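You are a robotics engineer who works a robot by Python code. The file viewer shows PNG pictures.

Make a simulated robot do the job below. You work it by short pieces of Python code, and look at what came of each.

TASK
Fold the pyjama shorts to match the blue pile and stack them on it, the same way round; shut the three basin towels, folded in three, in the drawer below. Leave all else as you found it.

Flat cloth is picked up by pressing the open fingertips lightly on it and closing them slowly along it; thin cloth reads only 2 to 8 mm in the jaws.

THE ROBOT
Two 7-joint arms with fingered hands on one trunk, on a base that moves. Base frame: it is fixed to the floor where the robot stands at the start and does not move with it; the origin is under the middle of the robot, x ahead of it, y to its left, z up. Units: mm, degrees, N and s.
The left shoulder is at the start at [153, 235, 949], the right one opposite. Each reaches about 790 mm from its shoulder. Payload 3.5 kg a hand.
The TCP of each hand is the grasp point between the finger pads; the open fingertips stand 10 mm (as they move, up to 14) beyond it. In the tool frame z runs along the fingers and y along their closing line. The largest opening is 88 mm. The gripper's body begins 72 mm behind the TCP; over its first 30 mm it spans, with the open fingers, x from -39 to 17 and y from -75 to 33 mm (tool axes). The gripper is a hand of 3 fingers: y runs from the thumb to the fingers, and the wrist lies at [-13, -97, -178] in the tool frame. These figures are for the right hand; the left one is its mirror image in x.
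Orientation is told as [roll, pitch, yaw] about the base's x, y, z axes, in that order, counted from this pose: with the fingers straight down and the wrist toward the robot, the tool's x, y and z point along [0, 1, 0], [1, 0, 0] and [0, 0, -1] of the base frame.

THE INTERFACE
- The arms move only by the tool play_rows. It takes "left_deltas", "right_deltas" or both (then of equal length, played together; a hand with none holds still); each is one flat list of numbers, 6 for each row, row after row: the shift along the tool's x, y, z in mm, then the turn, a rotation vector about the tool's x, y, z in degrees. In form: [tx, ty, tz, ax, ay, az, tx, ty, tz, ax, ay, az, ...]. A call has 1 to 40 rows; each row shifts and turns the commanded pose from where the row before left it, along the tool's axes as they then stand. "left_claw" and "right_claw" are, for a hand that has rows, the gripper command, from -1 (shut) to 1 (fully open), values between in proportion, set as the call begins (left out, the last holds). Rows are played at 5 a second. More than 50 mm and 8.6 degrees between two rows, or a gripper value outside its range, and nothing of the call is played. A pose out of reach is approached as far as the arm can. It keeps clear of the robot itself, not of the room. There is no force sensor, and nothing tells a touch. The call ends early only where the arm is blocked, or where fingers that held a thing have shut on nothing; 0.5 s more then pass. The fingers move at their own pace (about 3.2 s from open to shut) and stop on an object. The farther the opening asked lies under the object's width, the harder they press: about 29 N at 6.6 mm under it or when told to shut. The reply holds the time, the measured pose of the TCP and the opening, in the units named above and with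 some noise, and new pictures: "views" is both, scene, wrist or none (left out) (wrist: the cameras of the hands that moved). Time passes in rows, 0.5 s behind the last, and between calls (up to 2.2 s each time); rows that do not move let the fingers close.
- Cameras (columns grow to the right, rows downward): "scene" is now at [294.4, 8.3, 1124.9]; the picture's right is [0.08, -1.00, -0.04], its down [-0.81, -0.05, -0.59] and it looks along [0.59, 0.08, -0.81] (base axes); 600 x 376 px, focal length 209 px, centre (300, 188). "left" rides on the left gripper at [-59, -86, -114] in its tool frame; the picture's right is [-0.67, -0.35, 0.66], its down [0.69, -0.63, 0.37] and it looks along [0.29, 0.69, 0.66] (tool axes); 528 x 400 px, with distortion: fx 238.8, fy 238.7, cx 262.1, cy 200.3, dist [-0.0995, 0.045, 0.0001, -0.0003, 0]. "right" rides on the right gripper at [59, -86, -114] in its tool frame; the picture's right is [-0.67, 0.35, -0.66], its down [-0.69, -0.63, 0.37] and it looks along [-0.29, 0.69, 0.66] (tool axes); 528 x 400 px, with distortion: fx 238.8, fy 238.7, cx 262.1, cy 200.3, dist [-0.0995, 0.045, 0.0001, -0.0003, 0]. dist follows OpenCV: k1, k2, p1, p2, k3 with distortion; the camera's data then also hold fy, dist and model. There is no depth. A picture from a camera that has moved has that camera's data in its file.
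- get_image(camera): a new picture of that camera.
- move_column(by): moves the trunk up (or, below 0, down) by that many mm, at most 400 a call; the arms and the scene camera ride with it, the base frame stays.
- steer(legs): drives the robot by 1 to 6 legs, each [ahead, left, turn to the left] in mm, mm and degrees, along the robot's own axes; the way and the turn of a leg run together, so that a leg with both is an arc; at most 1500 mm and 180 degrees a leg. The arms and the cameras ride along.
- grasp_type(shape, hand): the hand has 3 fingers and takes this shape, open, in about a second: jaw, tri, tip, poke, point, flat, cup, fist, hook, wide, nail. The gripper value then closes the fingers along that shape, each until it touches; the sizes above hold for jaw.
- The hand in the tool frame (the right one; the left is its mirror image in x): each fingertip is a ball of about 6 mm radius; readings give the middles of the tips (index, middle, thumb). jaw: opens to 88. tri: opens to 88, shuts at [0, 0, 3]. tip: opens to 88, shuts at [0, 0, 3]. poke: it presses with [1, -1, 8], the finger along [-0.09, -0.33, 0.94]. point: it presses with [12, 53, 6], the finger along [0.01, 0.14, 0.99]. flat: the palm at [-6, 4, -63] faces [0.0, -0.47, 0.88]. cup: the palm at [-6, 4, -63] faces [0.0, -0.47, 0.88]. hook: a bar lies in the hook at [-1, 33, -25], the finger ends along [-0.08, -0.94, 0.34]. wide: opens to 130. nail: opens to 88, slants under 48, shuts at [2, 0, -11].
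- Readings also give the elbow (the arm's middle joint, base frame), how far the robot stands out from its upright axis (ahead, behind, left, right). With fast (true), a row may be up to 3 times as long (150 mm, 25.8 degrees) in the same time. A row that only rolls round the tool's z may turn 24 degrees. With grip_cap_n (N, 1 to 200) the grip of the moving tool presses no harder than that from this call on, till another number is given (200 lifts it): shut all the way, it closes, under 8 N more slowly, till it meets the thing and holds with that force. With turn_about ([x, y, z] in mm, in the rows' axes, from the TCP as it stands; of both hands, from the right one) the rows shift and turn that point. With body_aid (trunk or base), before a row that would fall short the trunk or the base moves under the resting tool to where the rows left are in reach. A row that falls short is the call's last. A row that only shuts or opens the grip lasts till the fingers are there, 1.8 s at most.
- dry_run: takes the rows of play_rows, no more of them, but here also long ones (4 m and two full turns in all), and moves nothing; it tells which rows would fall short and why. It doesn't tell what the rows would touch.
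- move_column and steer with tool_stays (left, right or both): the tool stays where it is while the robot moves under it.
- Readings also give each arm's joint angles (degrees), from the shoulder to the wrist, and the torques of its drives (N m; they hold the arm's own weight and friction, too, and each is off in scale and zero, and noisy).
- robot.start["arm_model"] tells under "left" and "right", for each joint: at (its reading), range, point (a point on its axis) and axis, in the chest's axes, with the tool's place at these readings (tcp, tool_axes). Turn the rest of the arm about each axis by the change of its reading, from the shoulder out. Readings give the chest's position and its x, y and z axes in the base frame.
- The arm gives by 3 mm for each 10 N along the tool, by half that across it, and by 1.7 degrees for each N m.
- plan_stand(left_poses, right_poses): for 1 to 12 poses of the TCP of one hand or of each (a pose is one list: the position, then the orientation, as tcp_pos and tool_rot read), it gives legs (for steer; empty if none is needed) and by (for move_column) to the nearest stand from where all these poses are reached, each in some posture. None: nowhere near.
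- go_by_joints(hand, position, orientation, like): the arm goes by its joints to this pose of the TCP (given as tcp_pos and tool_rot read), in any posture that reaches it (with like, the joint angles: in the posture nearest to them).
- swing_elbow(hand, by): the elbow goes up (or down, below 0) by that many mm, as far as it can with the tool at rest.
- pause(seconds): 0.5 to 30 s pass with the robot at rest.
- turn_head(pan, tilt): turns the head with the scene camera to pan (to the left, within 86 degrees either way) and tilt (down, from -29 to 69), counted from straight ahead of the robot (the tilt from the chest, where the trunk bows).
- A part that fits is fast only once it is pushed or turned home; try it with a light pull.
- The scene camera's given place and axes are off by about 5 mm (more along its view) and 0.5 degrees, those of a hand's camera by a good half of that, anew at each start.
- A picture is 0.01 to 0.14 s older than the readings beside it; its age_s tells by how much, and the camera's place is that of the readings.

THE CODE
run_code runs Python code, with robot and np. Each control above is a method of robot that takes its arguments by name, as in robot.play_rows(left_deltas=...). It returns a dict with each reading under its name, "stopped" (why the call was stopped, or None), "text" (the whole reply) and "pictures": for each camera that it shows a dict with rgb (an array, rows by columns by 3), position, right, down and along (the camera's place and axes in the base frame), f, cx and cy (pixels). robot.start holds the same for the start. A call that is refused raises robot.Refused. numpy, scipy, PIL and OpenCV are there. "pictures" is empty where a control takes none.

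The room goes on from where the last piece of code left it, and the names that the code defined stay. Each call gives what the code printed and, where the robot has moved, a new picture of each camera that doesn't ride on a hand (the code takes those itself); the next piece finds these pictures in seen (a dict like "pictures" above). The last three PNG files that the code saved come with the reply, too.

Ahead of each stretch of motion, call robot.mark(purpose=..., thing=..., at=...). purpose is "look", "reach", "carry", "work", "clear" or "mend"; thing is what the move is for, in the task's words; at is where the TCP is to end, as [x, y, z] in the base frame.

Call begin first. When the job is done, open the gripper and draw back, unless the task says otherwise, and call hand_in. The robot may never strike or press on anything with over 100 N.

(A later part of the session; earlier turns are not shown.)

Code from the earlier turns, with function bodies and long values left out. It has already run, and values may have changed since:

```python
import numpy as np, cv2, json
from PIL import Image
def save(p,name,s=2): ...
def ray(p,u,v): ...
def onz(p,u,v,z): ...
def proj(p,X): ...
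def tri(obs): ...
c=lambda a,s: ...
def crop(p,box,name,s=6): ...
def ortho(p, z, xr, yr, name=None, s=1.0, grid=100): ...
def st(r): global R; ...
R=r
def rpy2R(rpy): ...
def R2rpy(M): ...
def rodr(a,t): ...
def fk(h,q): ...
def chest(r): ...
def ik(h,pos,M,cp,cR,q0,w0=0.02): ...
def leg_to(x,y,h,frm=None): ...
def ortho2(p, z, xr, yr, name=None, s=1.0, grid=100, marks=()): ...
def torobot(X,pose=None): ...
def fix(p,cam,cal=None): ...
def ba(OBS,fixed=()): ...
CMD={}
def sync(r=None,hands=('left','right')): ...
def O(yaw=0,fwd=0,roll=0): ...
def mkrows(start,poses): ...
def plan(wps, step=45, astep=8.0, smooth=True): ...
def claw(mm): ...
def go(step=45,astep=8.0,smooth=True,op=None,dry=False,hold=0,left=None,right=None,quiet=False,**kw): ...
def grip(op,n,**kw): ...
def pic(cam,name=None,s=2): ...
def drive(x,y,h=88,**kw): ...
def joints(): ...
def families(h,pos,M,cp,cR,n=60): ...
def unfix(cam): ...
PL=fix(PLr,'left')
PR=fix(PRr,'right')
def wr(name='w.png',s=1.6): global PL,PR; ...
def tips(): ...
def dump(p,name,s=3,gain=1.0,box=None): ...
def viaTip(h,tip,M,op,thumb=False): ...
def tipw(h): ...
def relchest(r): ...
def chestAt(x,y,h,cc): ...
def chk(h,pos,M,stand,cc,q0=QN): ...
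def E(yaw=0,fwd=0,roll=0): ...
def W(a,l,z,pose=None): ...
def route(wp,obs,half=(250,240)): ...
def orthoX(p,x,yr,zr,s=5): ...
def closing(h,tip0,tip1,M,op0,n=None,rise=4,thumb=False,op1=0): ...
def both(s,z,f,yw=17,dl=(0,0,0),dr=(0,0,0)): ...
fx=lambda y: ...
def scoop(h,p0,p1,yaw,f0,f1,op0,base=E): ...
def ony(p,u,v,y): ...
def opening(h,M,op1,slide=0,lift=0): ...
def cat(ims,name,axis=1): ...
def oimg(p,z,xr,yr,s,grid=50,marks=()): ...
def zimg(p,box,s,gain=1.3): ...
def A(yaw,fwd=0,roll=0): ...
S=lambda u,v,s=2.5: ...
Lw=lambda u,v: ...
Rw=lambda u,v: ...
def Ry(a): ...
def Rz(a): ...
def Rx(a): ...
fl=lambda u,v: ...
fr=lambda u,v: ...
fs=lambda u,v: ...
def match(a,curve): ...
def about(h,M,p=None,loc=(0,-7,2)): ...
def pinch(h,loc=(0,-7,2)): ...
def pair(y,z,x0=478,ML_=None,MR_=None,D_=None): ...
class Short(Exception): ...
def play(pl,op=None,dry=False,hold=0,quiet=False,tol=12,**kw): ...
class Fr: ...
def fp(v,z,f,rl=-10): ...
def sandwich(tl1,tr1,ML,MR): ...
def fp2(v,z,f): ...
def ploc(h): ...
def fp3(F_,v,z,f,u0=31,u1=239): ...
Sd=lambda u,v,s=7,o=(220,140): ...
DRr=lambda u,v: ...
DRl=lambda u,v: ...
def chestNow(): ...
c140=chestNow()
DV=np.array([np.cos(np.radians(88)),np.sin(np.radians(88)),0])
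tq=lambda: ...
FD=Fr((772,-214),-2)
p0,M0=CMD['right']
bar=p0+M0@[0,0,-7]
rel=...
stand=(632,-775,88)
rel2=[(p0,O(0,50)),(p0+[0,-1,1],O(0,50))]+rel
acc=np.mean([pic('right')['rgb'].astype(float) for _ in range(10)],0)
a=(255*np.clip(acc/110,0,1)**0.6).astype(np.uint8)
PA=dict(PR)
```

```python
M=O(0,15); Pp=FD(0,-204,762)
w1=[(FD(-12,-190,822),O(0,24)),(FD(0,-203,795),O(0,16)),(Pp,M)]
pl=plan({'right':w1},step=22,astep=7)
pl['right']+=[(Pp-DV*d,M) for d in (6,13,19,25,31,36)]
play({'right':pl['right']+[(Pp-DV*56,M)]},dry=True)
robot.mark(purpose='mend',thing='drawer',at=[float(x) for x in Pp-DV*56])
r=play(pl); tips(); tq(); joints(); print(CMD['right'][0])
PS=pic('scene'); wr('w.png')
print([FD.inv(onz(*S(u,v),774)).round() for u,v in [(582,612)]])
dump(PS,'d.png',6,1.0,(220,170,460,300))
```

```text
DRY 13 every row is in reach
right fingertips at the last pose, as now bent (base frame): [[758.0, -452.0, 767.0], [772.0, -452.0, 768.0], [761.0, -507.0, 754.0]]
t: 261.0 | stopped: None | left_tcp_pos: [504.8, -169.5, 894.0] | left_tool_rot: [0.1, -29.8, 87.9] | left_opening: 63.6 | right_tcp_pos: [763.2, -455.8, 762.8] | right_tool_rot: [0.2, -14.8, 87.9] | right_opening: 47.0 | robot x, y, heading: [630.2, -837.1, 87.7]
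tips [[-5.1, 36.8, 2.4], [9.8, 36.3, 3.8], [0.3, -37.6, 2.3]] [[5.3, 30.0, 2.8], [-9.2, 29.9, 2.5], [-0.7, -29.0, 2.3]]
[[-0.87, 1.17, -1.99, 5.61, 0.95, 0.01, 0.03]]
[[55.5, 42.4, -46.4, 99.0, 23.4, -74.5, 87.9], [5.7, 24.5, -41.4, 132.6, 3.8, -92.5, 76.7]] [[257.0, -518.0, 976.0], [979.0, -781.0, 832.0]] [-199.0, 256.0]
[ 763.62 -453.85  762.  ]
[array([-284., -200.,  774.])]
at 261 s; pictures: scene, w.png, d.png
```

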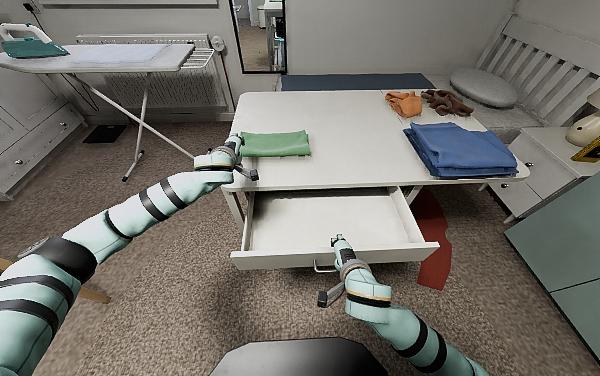

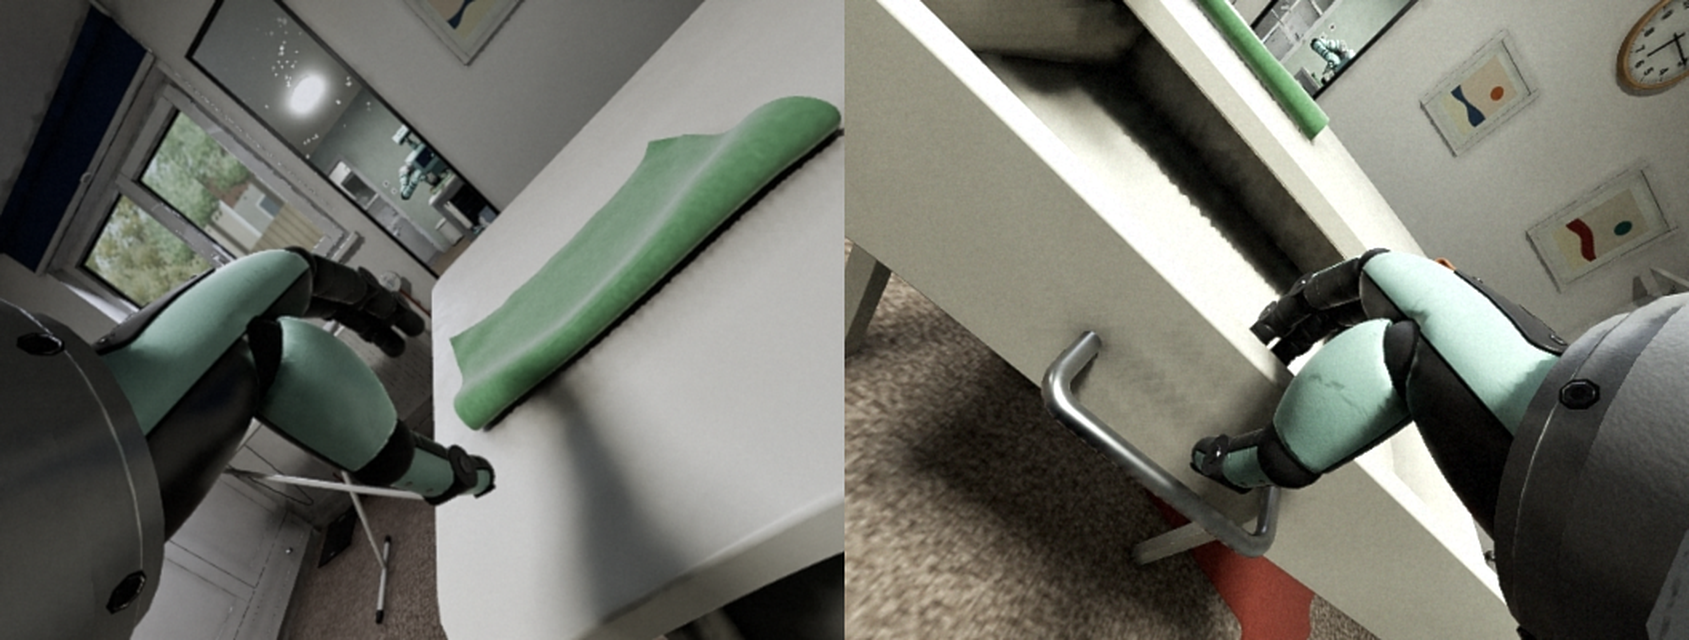

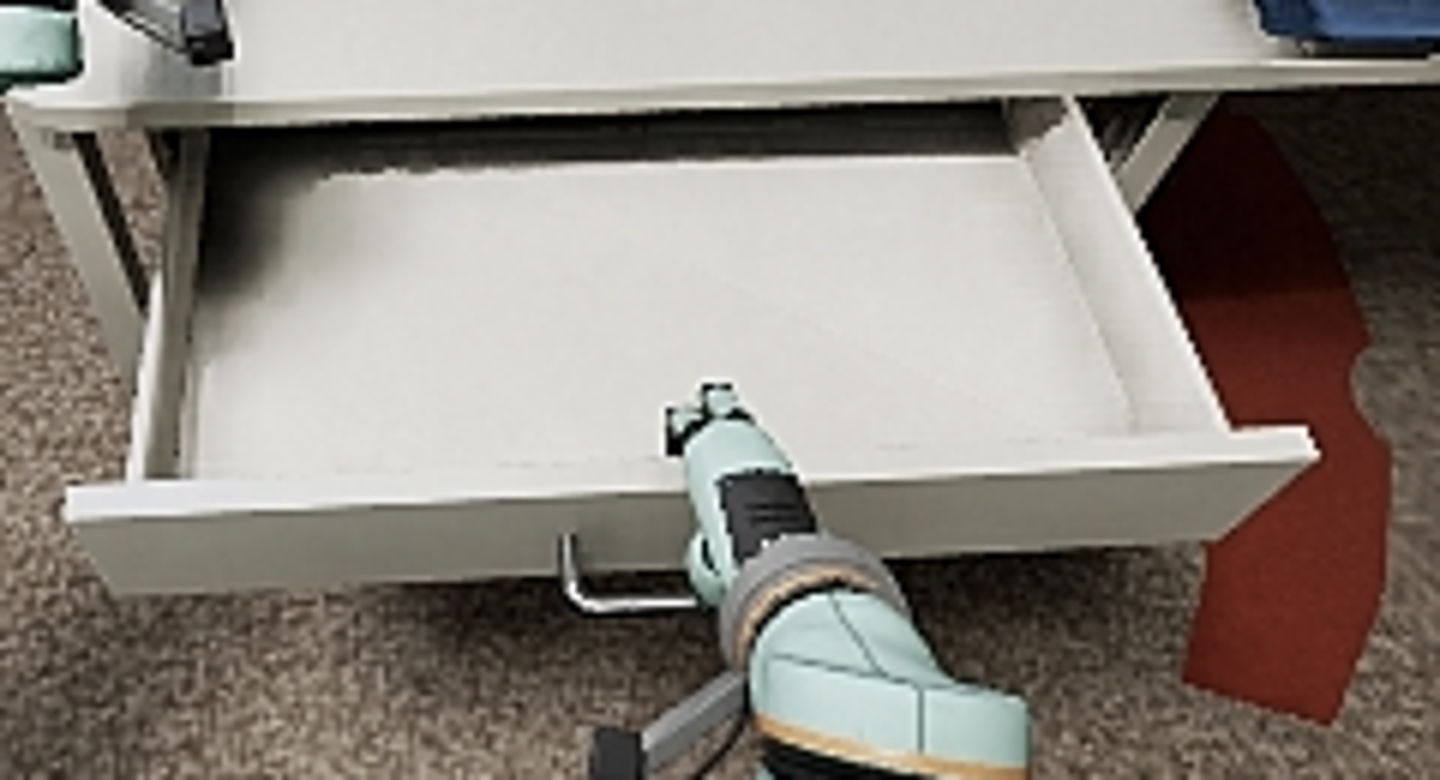

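```python
r=play({'right':[(Pp-DV*d+[0,0,-z],M) for d,z in ((42,3),(49,5),(56,5))]}); tips(); tq(); print(CMD['right'][0])
robot.mark(purpose='reach',thing='green basin towel',at=[697,-82,816])
r=go(right=[(Pp-DV*47+[0,0,25],M),(np.array([745,-400,850.]),M),(np.array([700,-200,880.]),O(0,16))],left=[(None,None),(None,O(0,26)),(np.array([510,-190,882.]),O(0,16))],op={'right':56,'left':56},step=[18,40,48])
drive(632,-778,88)
joints(); PS=pic('scene','s.png',2.5); wr('w.png')
```

```text
t: 262.4 | stopped: None | left_tcp_pos: [504.6, -170.0, 894.0] | left_tool_rot: [0.1, -29.9, 87.9] | left_opening: 63.6 | right_tcp_pos: [762.2, -476.7, 761.0] | right_tool_rot: [0.2, -15.2, 88.0] | right_opening: 43.5 | robot x, y, heading: [630.2, -837.2, 87.8]
tips [[-5.1, 36.8, 2.4], [9.8, 36.3, 3.8], [0.3, -37.6, 2.3]] [[5.1, 26.6, 3.2], [-10.1, 26.8, 2.2], [-0.7, -29.0, 2.3]]
[[-3.63, 2.52, -2.6, 3.01, 1.47, -0.56, -0.09]]
[ 762.93 -473.84  757.  ]
t: 265.3 | stopped: None | left_tcp_pos: [509.8, -189.6, 881.4] | left_tool_rot: [-0.1, -15.9, 88.1] | left_opening: 55.4 | right_tcp_pos: [698.8, -205.7, 881.0] | right_tool_rot: [0.0, -15.6, 88.2] | right_opening: 54.5 | robot x, y, heading: [630.2, -837.2, 87.8]
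t: 266.9 | stopped: None | left_tcp_pos: [509.6, -131.1, 881.7] | left_tool_rot: [-0.1, -15.9, 88.4] | left_opening: 55.4 | right_tcp_pos: [698.8, -146.8, 881.2] | right_tool_rot: [0.0, -15.7, 88.4] | right_opening: 54.5 | robot x, y, heading: [627.6, -773.9, 88.1]
[[59.0, 41.8, -45.2, 97.7, 43.5, -84.6, 84.2], [53.1, 12.4, -28.4, 91.1, 26.8, -95.9, 71.6]] [[266.0, -449.0, 987.0], [891.0, -483.0, 914.0]] [-199.0, 256.0]
at 267 s; pictures: scene, s.png, w.png
```

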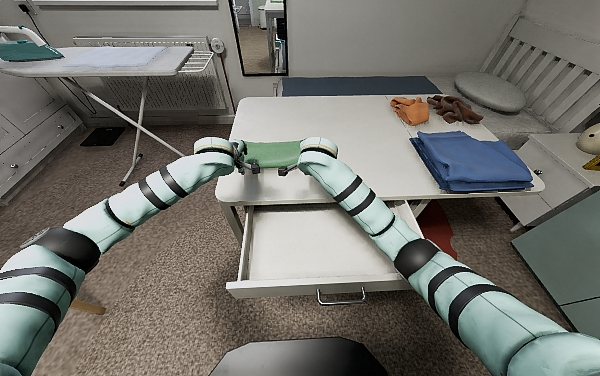

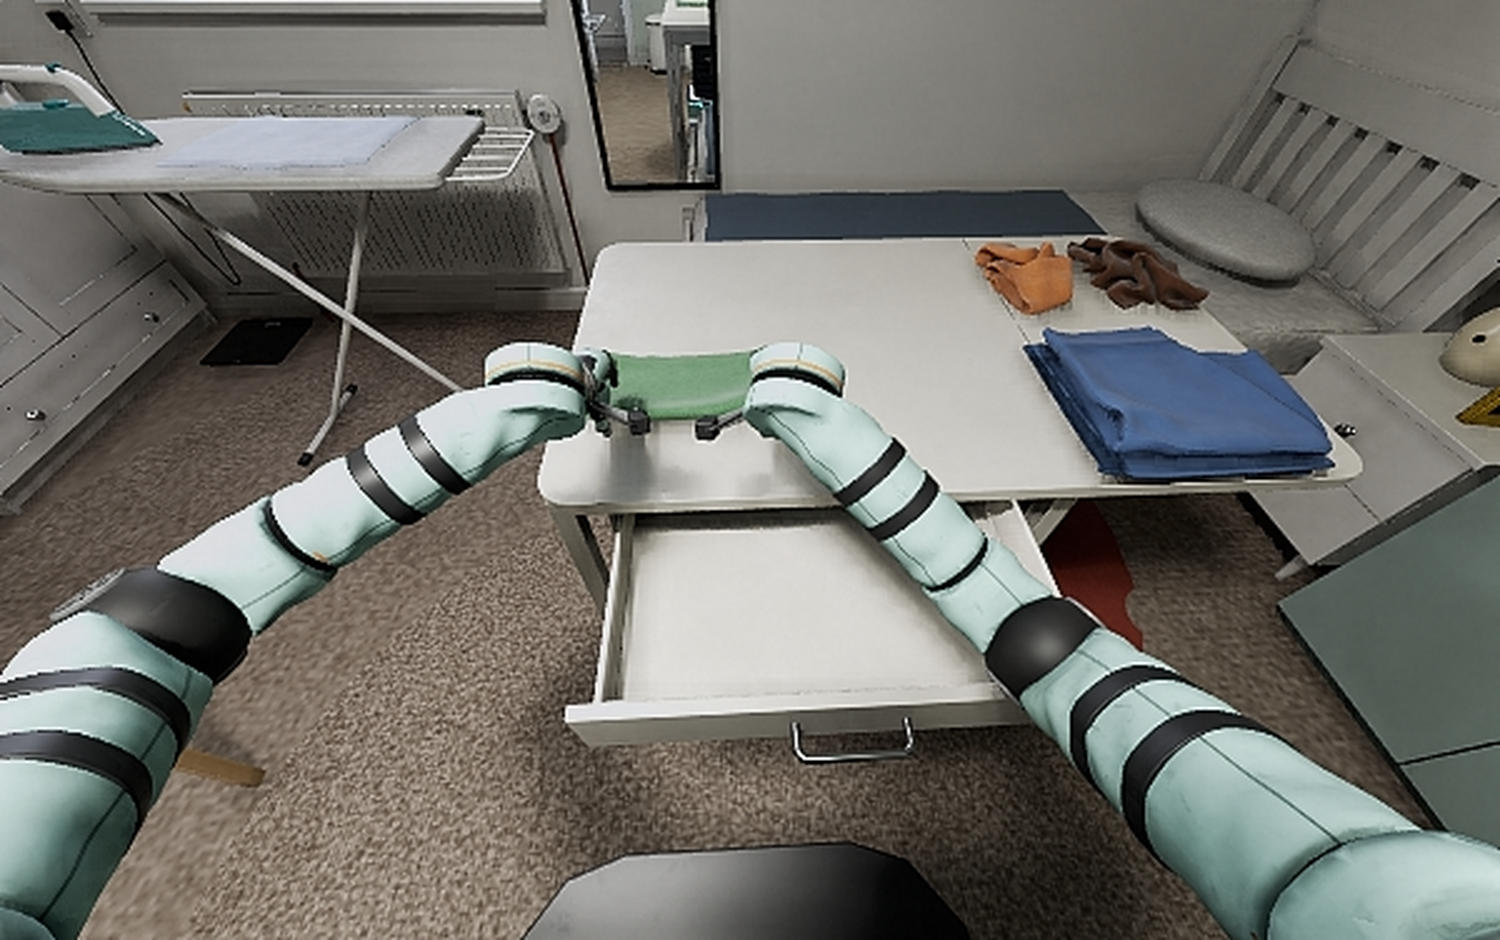

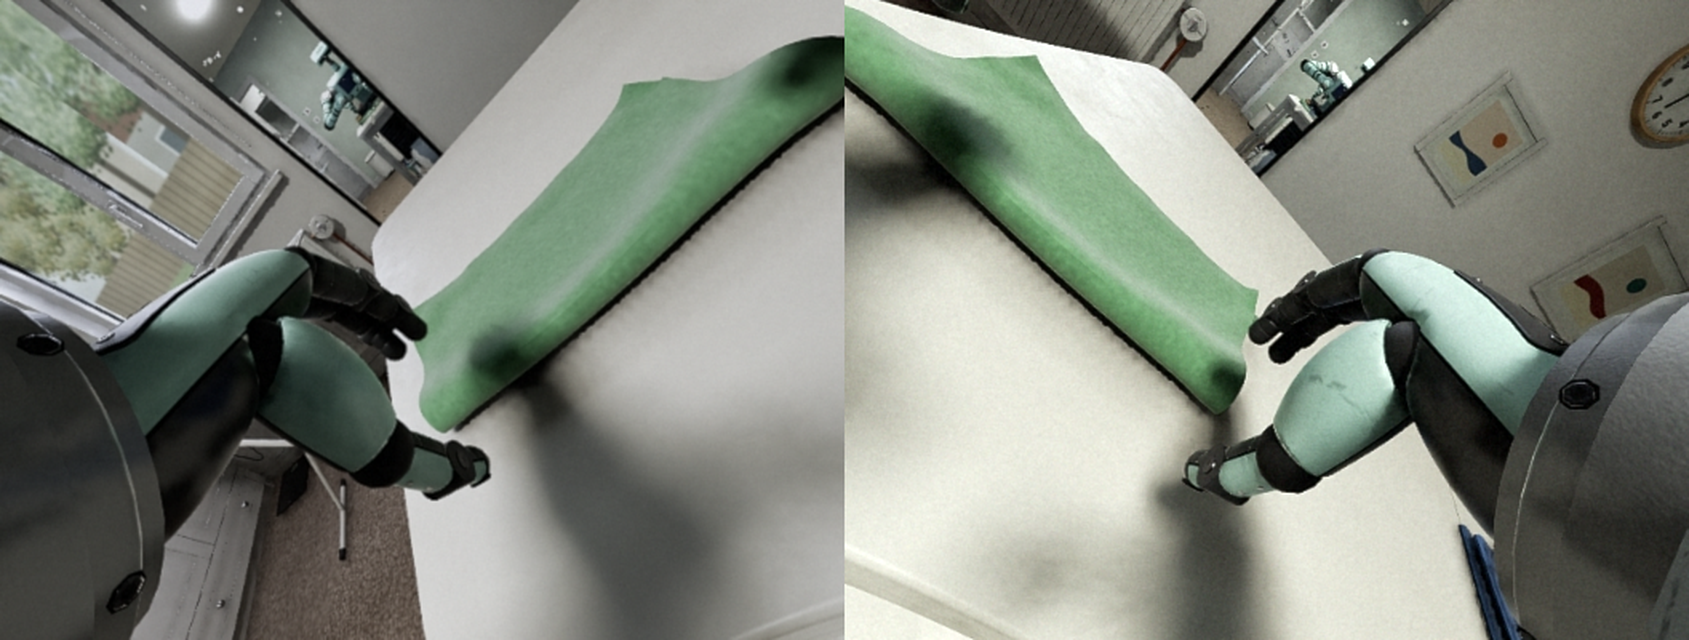

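```python
print([FD.inv(onz(*S(u,v),774)).round() for u,v in [(568,705),(566,720),(596,702)]], FD.inv(onz(*S(855,759),719.5)).round())
print([FD.inv(onz(*S(u,v),690)).round() for u,v in [(622,698),(635,530),(990,516)]])
for z in (803,808,814): print(z,onz(*Lw(462,423),z).round(),onz(*Lw(540,357),z).round(),onz(*Lw(700,217),z).round(),onz(*Rw(1208,410),z).round(),onz(*Rw(1100,314),z).round(),onz(*Rw(950,177),z).round())
print(tri([Lw(624,85),Rw(1257,291)]),tri([Lw(412,310),Rw(1036,56)]))
print(tipw('left'),tipw('right'))
```

```text
[array([-285., -241.,  774.]), array([-284., -254.,  774.]), array([-258., -239.,  774.])] [   1. -292.  720.]
[array([-250., -211.,  690.]), array([-256.,   19.,  690.]), array([262.,  20., 690.])]
803 [474. -74. 803.] [540. -77. 803.] [654. -82. 803.] [729. -88. 803.] [639. -85. 803.] [536. -82. 803.]
808 [477. -79. 808.] [541. -82. 808.] [652. -87. 808.] [726. -93. 808.] [639. -91. 808.] [539. -87. 808.]
814 [480. -86. 814.] [542. -88. 814.] [648. -93. 814.] [723. -99. 814.] [639. -97. 814.] [543. -94. 814.]
(array([722.7,  45.9, 825.9]), [2.1, 2.1]) (array([486.3,  26.4, 837.3]), [0.1, 0.1])
[[ 515.2  -97.8  887.6]
 [ 501.7  -97.7  888. ]
 [ 508.5 -163.2  869.4]] [[ 694.7 -113.1  886.6]
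 [ 708.5 -113.1  887.9]
 [ 698.  -180.1  870.2]]
at 267 s; pictures: none, as the robot has not moved
```

```python
def scoop2(h,p0,adv,f0,f1,op0,yaw=0,rise=6):
    n=int(np.ceil(op0/5.5))+1; out=[]; d=O(yaw,0)[:,1]
    for k in range(1,n+1):
        op=max(0,op0-5.5*(k+0.5)); f=min(1,k/(n-1))
        out.append(viaTip(h,np.array(p0)+d*adv*f+[0,0,rise*max(0,(f-.6)/.4)],O(yaw,f0+(f1-f0)*f**1.3),op,True))
    return out
T0={'left':np.array([510,-101,806.5]),'right':np.array([697,-112,806.5])}
w={h:[viaTip(h,T0[h]+[0,-12,22],O(0,14),56,True),viaTip(h,T0[h],O(0,13),56,True)] for h in T0}
r=go(left=w['left'],right=w['right'],step=[26,10],hold=1)
print(tipw('left'),tipw('right')); wr('w0.png')
r=play({h:scoop2(h,T0[h],38,13,34,56) for h in T0},op={'left':0,'right':0},hold=1); tips()
print(tipw('left'),tipw('right')); PS=pic('scene'); wr('w.png'); dump(PS,'d.png',8,1.0,(200,110,360,210))
```

```text
t: 268.4 | stopped: None | left_tcp_pos: [511.3, -68.1, 817.6] | left_tool_rot: [-0.2, -12.8, 87.9] | left_opening: 55.3 | right_tcp_pos: [698.5, -79.3, 816.9] | right_tool_rot: [-0.1, -13.0, 87.9] | right_opening: 54.3 | robot x, y, heading: [627.5, -774.1, 88.1]
[[ 517.2  -34.6  821.7]
 [ 503.7  -34.4  822.1]
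 [ 510.3 -100.6  808.4]] [[ 694.7  -45.3  820.7]
 [ 708.6  -45.4  822. ]
 [ 697.4 -113.   807.5]]
t: 271.5 | stopped: None | left_tcp_pos: [511.9, -59.2, 819.5] | left_tool_rot: [-0.1, -34.2, 87.9] | left_opening: 0.0 | right_tcp_pos: [697.5, -70.5, 818.5] | right_tool_rot: [0.1, -34.0, 88.0] | right_opening: 0.0 | robot x, y, heading: [627.5, -774.1, 88.1]
tips [[-4.6, 1.1, 2.7], [8.9, 2.2, 4.7], [-1.6, -13.4, 2.8]] [[5.5, 3.5, 3.6], [-9.5, 4.4, 4.1], [0.4, -11.0, 2.6]]
[[516.6 -56.9 817.9]
 [503.2 -54.4 816.8]
 [513.2 -68.8 809.7]] [[692.2 -65.4 817.5]
 [707.2 -64.9 817.5]
 [696.8 -78.1 810.2]]
at 272 s; pictures: scene, w0.png, w.png, d.png
```

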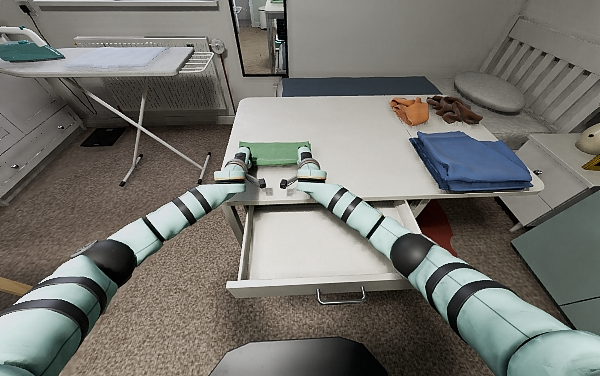

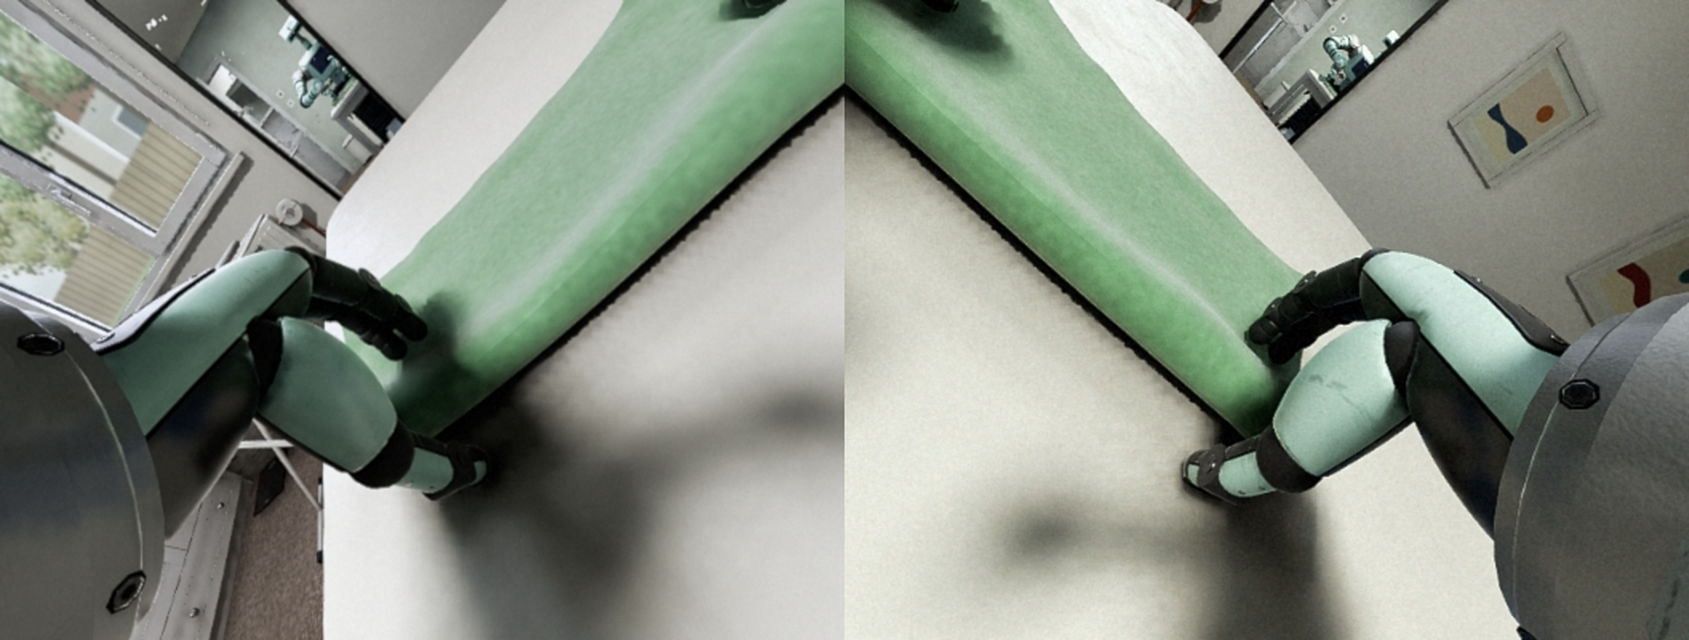

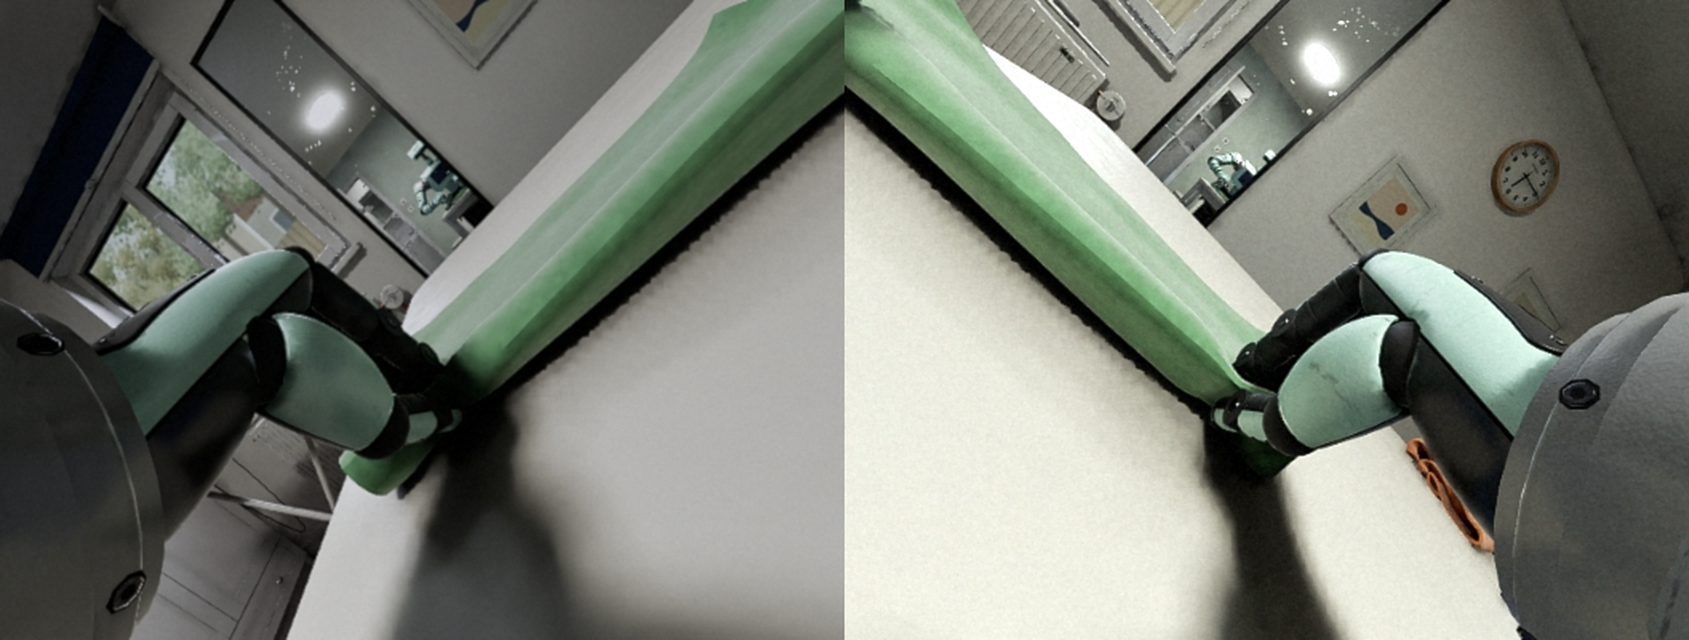

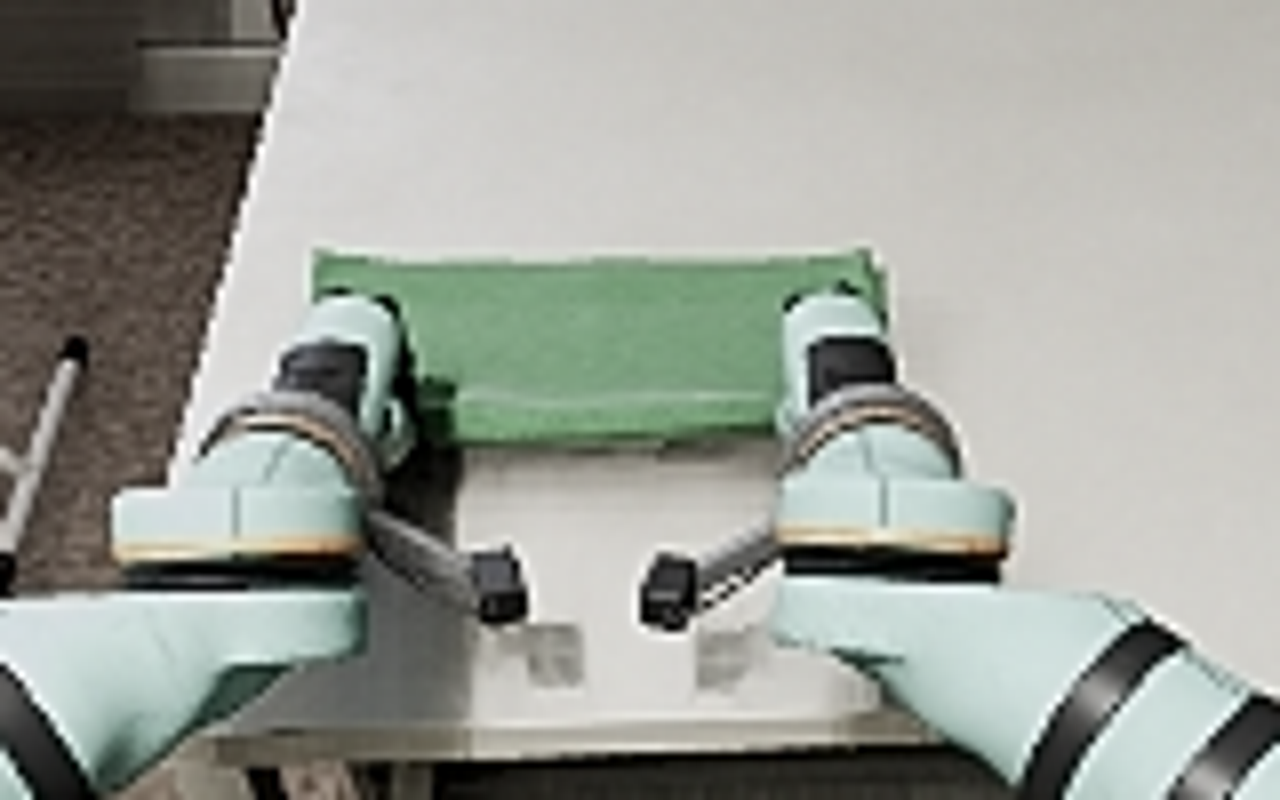

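```python
LOC=(0,-4,3)
uL=FD.inv(pinch('left',LOC)); uR=FD.inv(pinch('right',LOC)); print(uL,uR)
def pk(du,v,z,f): return about('left',O(0,f),FD(uL[0]+du,v,z),LOC),about('right',O(0,f),FD(uR[0]+du,v,z),LOC)
w=[pk(10,118,832,36),pk(52,45,840,38),pk(61,-25,826,38),pk(61,-70,800,34),pk(61,-105,768,27),pk(61,-126,738,18)]
go(left=[a for a,b in w],right=[b for a,b in w],step=[16,28,28,22,20,14],dry=True)
robot.mark(purpose='carry',thing='green basin towel',at=[float(x) for x in w[-1][0][0]])
r=go(left=[a for a,b in w],right=[b for a,b in w],step=[16,28,28,22,20,14]); tips(); joints()
PS=pic('scene','s.png',2.5); wr('w.png')
```

```text
[-265.8  144.4  813.1] [-78.5 140.  813.1]
DRY 16 every row is in reach
left fingertips at the last pose, as now bent (base frame): [[568.0, -329.0, 740.0], [554.0, -327.0, 739.0], [564.0, -341.0, 736.0]]
right fingertips at the last pose, as now bent (base frame): [[745.0, -332.0, 740.0], [759.0, -332.0, 740.0], [750.0, -346.0, 737.0]]
t: 275.9 | stopped: None | left_tcp_pos: [563.8, -331.0, 741.8] | left_tool_rot: [0.0, -18.2, 87.8] | left_opening: 0.0 | right_tcp_pos: [750.2, -336.2, 743.1] | right_tool_rot: [0.2, -18.1, 87.9] | right_opening: 0.0 | robot x, y, heading: [627.5, -774.1, 88.1]
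tips [[-4.6, 1.1, 2.7], [8.9, 2.2, 4.7], [-1.8, -12.5, 3.1]] [[5.5, 3.5, 3.6], [-9.5, 4.4, 4.1], [0.4, -11.0, 2.6]]
[[22.6, 27.1, -51.0, 118.1, 4.6, -91.7, 91.7], [14.4, 22.5, -41.3, 119.4, 0.9, -84.5, 78.2]] [[290.0, -606.0, 846.0], [970.0, -672.0, 830.0]] [-199.0, 256.0]
at 277 s; pictures: scene, s.png, w.png
```

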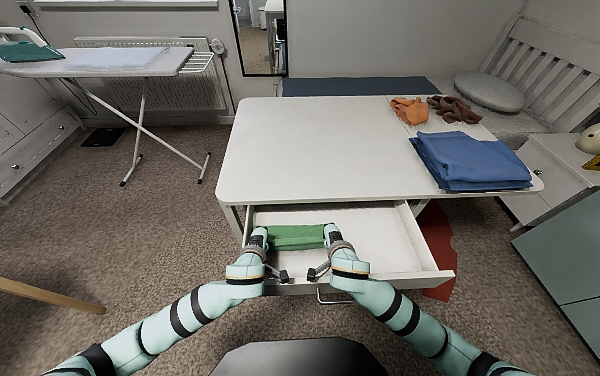

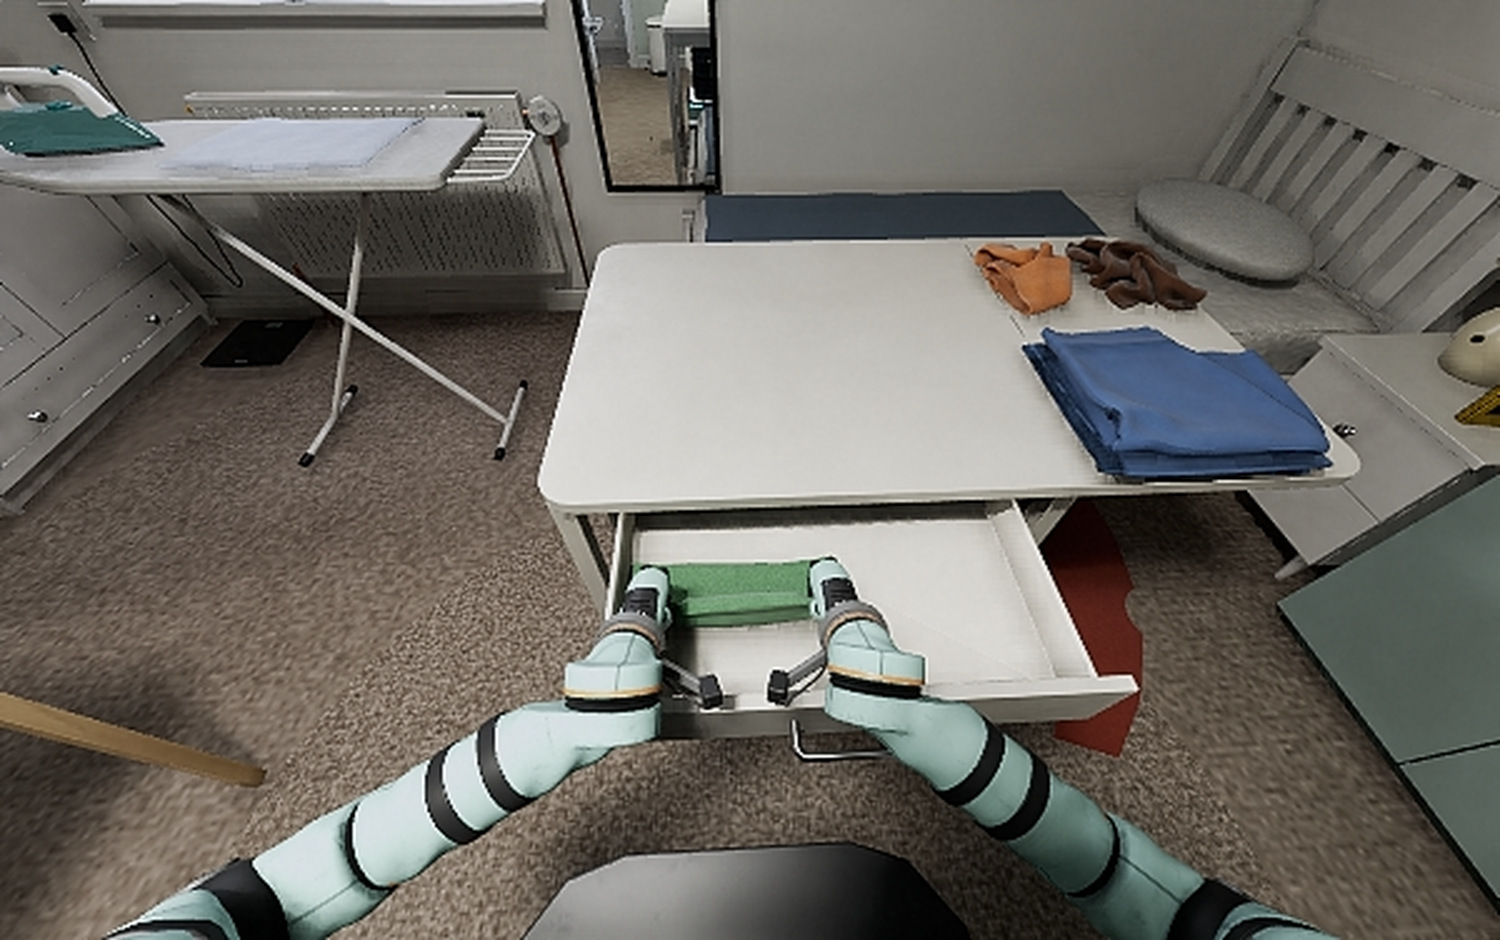

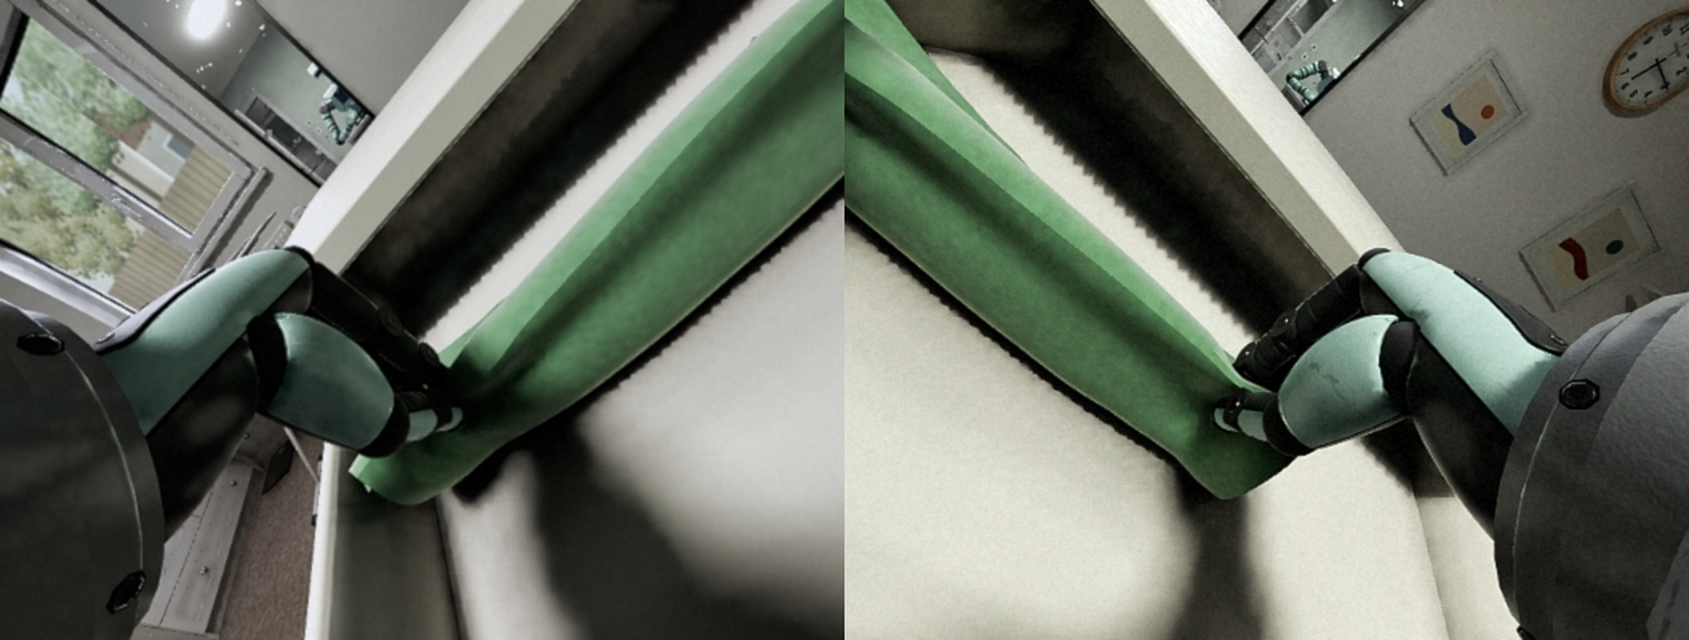

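```python
for z in (692,705,720,735): print(z,[FD.inv(onz(*S(u,v),z)).round()[:2] for u,v in [(740,561),(835,557),(635,566),(740,595),(740,626)]], [FD.inv(onz(*Lw(u,v),z)).round()[:2] for u,v in [(620,190),(700,305)]],[FD.inv(onz(*Rw(u,v),z)).round()[:2] for u,v in [(1100,235),(1050,375)]])
dump(PS,'d.png',10,1.3,(230,195,370,275))
a=(255*(np.hstack([PL['rgb'][180:380,170:370],PR['rgb'][180:380,158:358]])/255.)**0.55).astype(np.uint8); Image.fromarray(a).resize((1600,800),Image.LANCZOS).save('z.png')
```

```text
692 [array([-107.,  -41.]), array([ 24., -40.]), array([-250.,  -42.]), array([-109.,  -91.]), array([-111., -133.])] [array([-74., -37.]), array([-108., -134.])] [array([-111.,  -37.]), array([ -75., -134.])]
705 [array([-108.,  -48.]), array([ 21., -48.]), array([-247.,  -49.]), array([-109.,  -98.]), array([-111., -139.])] [array([-81., -57.]), array([-111., -145.])] [array([-108.,  -56.]), array([ -75., -144.])]
720 [array([-108.,  -57.]), array([ 18., -57.]), array([-244.,  -58.]), array([-110., -105.]), array([-111., -146.])] [array([-89., -81.]), array([-115., -158.])] [array([-104.,  -79.]), array([ -75., -156.])]
735 [array([-108.,  -66.]), array([ 14., -65.]), array([-241.,  -67.]), array([-110., -113.]), array([-111., -152.])] [array([ -97., -104.]), array([-119., -170.])] [array([-100., -102.]), array([ -75., -168.])]
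at 277 s; pictures: d.png, z.png
```

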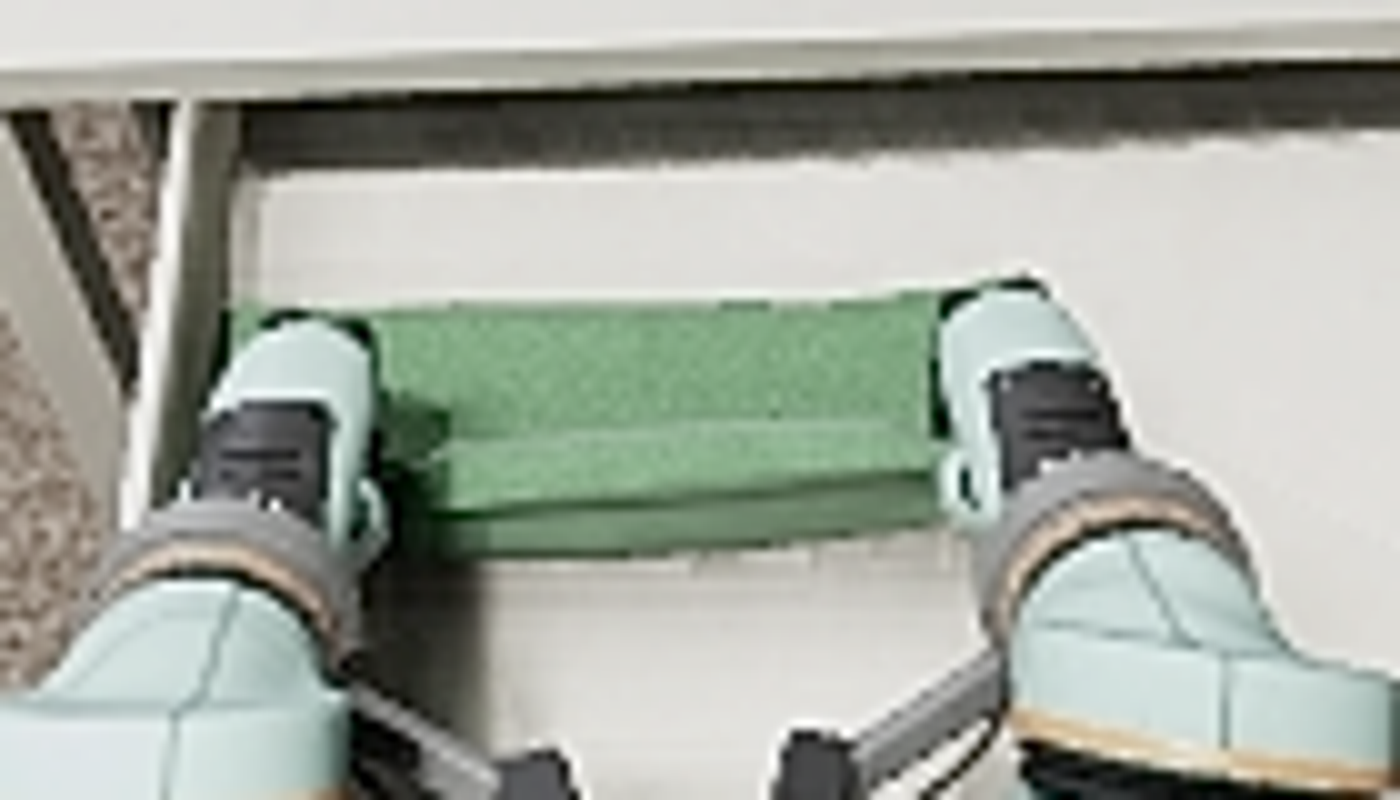

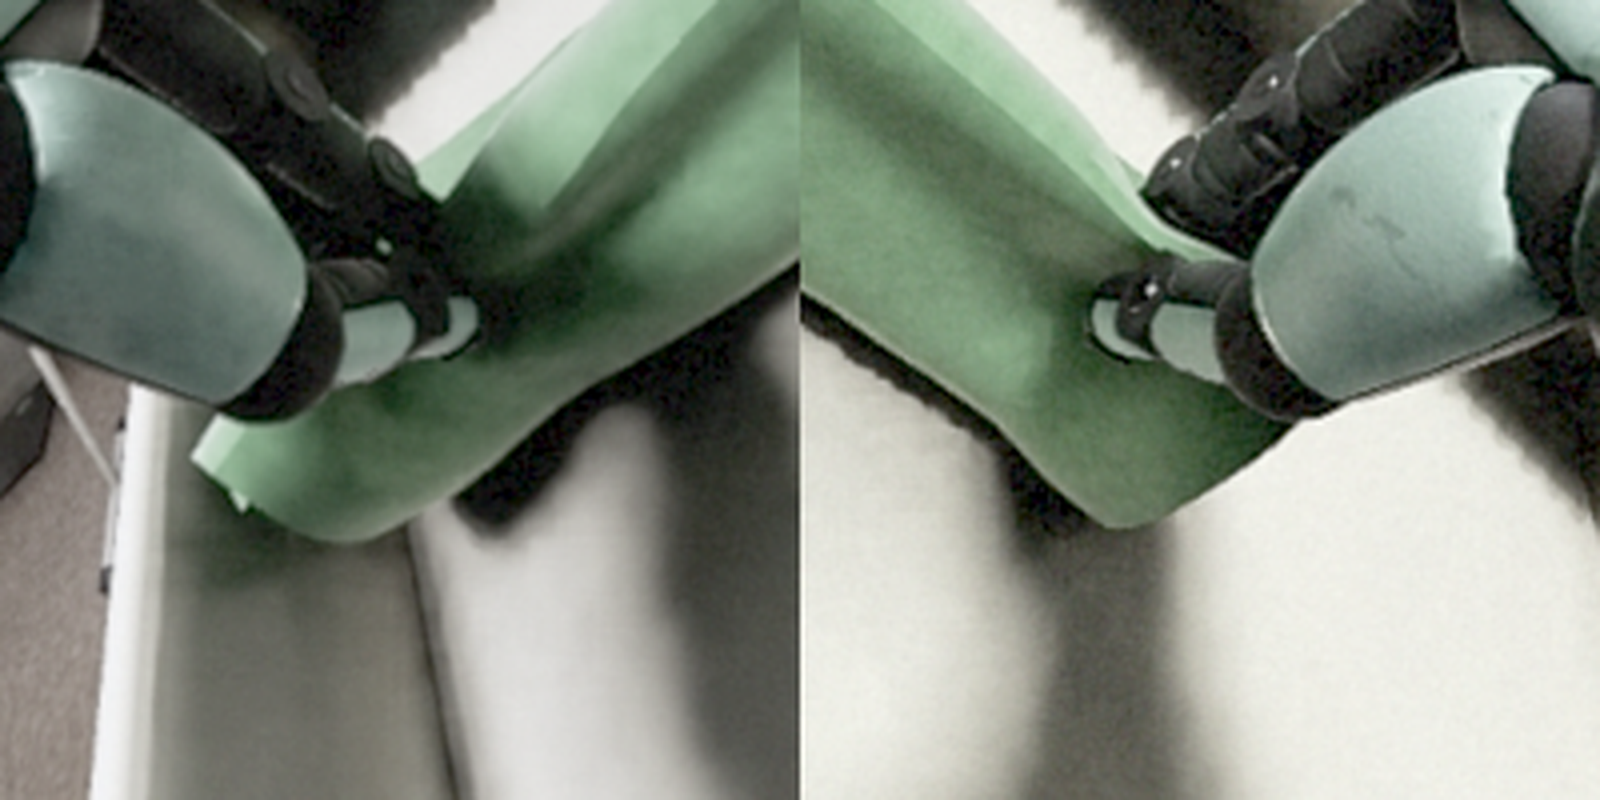

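```python
PA=dict(PL); acc=np.mean([pic('left')['rgb'].astype(float) for _ in range(8)],0); PA['rgb']=(255*np.clip(acc/90,0,1)**0.7).astype(np.uint8)
a=ortho2(PA,690,(480,1060),(-300,0),None,1.6,50)
PB=dict(PR); acc=np.mean([pic('right')['rgb'].astype(float) for _ in range(8)],0); PB['rgb']=(255*np.clip(acc/90,0,1)**0.7).astype(np.uint8)
ortho2(PA,690,(480,1060),(-300,0),'o1.png',2,50); ortho2(PB,690,(480,1060),(-300,0),'o2.png',2,50)
Image.fromarray(np.vstack([np.asarray(Image.open('o1.png')),np.asarray(Image.open('o2.png'))])).save('o.png')
# floor height from the shadow edge / floor-wall line seen from two heights
for z in (682,686,690,694): print(z,FD.inv(onz(*Lw(443,540),z)).round(),FD.inv(onz(*Lw(462,630),z)).round(),FD.inv(onz(*Rw(1424,540),z)).round(),FD.inv(onz(*Rw(1441,630),z)).round(),FD.inv(onz(*S(1003,553),z)).round(),FD.inv(onz(*S(1054,672),z)).round())
```

```text
682 [-262. -140.  682.] [-261. -179.  682.] [267. -21. 682.] [259. -96. 682.] [264. -39. 682.] [ 267. -205.  682.]
686 [-258. -143.  686.] [-257. -181.  686.] [258. -27. 686.] [ 250. -100.  686.] [262. -41. 686.] [ 264. -206.  686.]
690 [-255. -146.  690.] [-254. -182.  690.] [248. -33. 690.] [ 241. -104.  690.] [260. -44. 690.] [ 262. -208.  690.]
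694 [-252. -148.  694.] [-251. -184.  694.] [238. -39. 694.] [ 231. -108.  694.] [257. -46. 694.] [ 260. -209.  694.]
at 281 s; pictures: o1.png, o2.png, o.png
```

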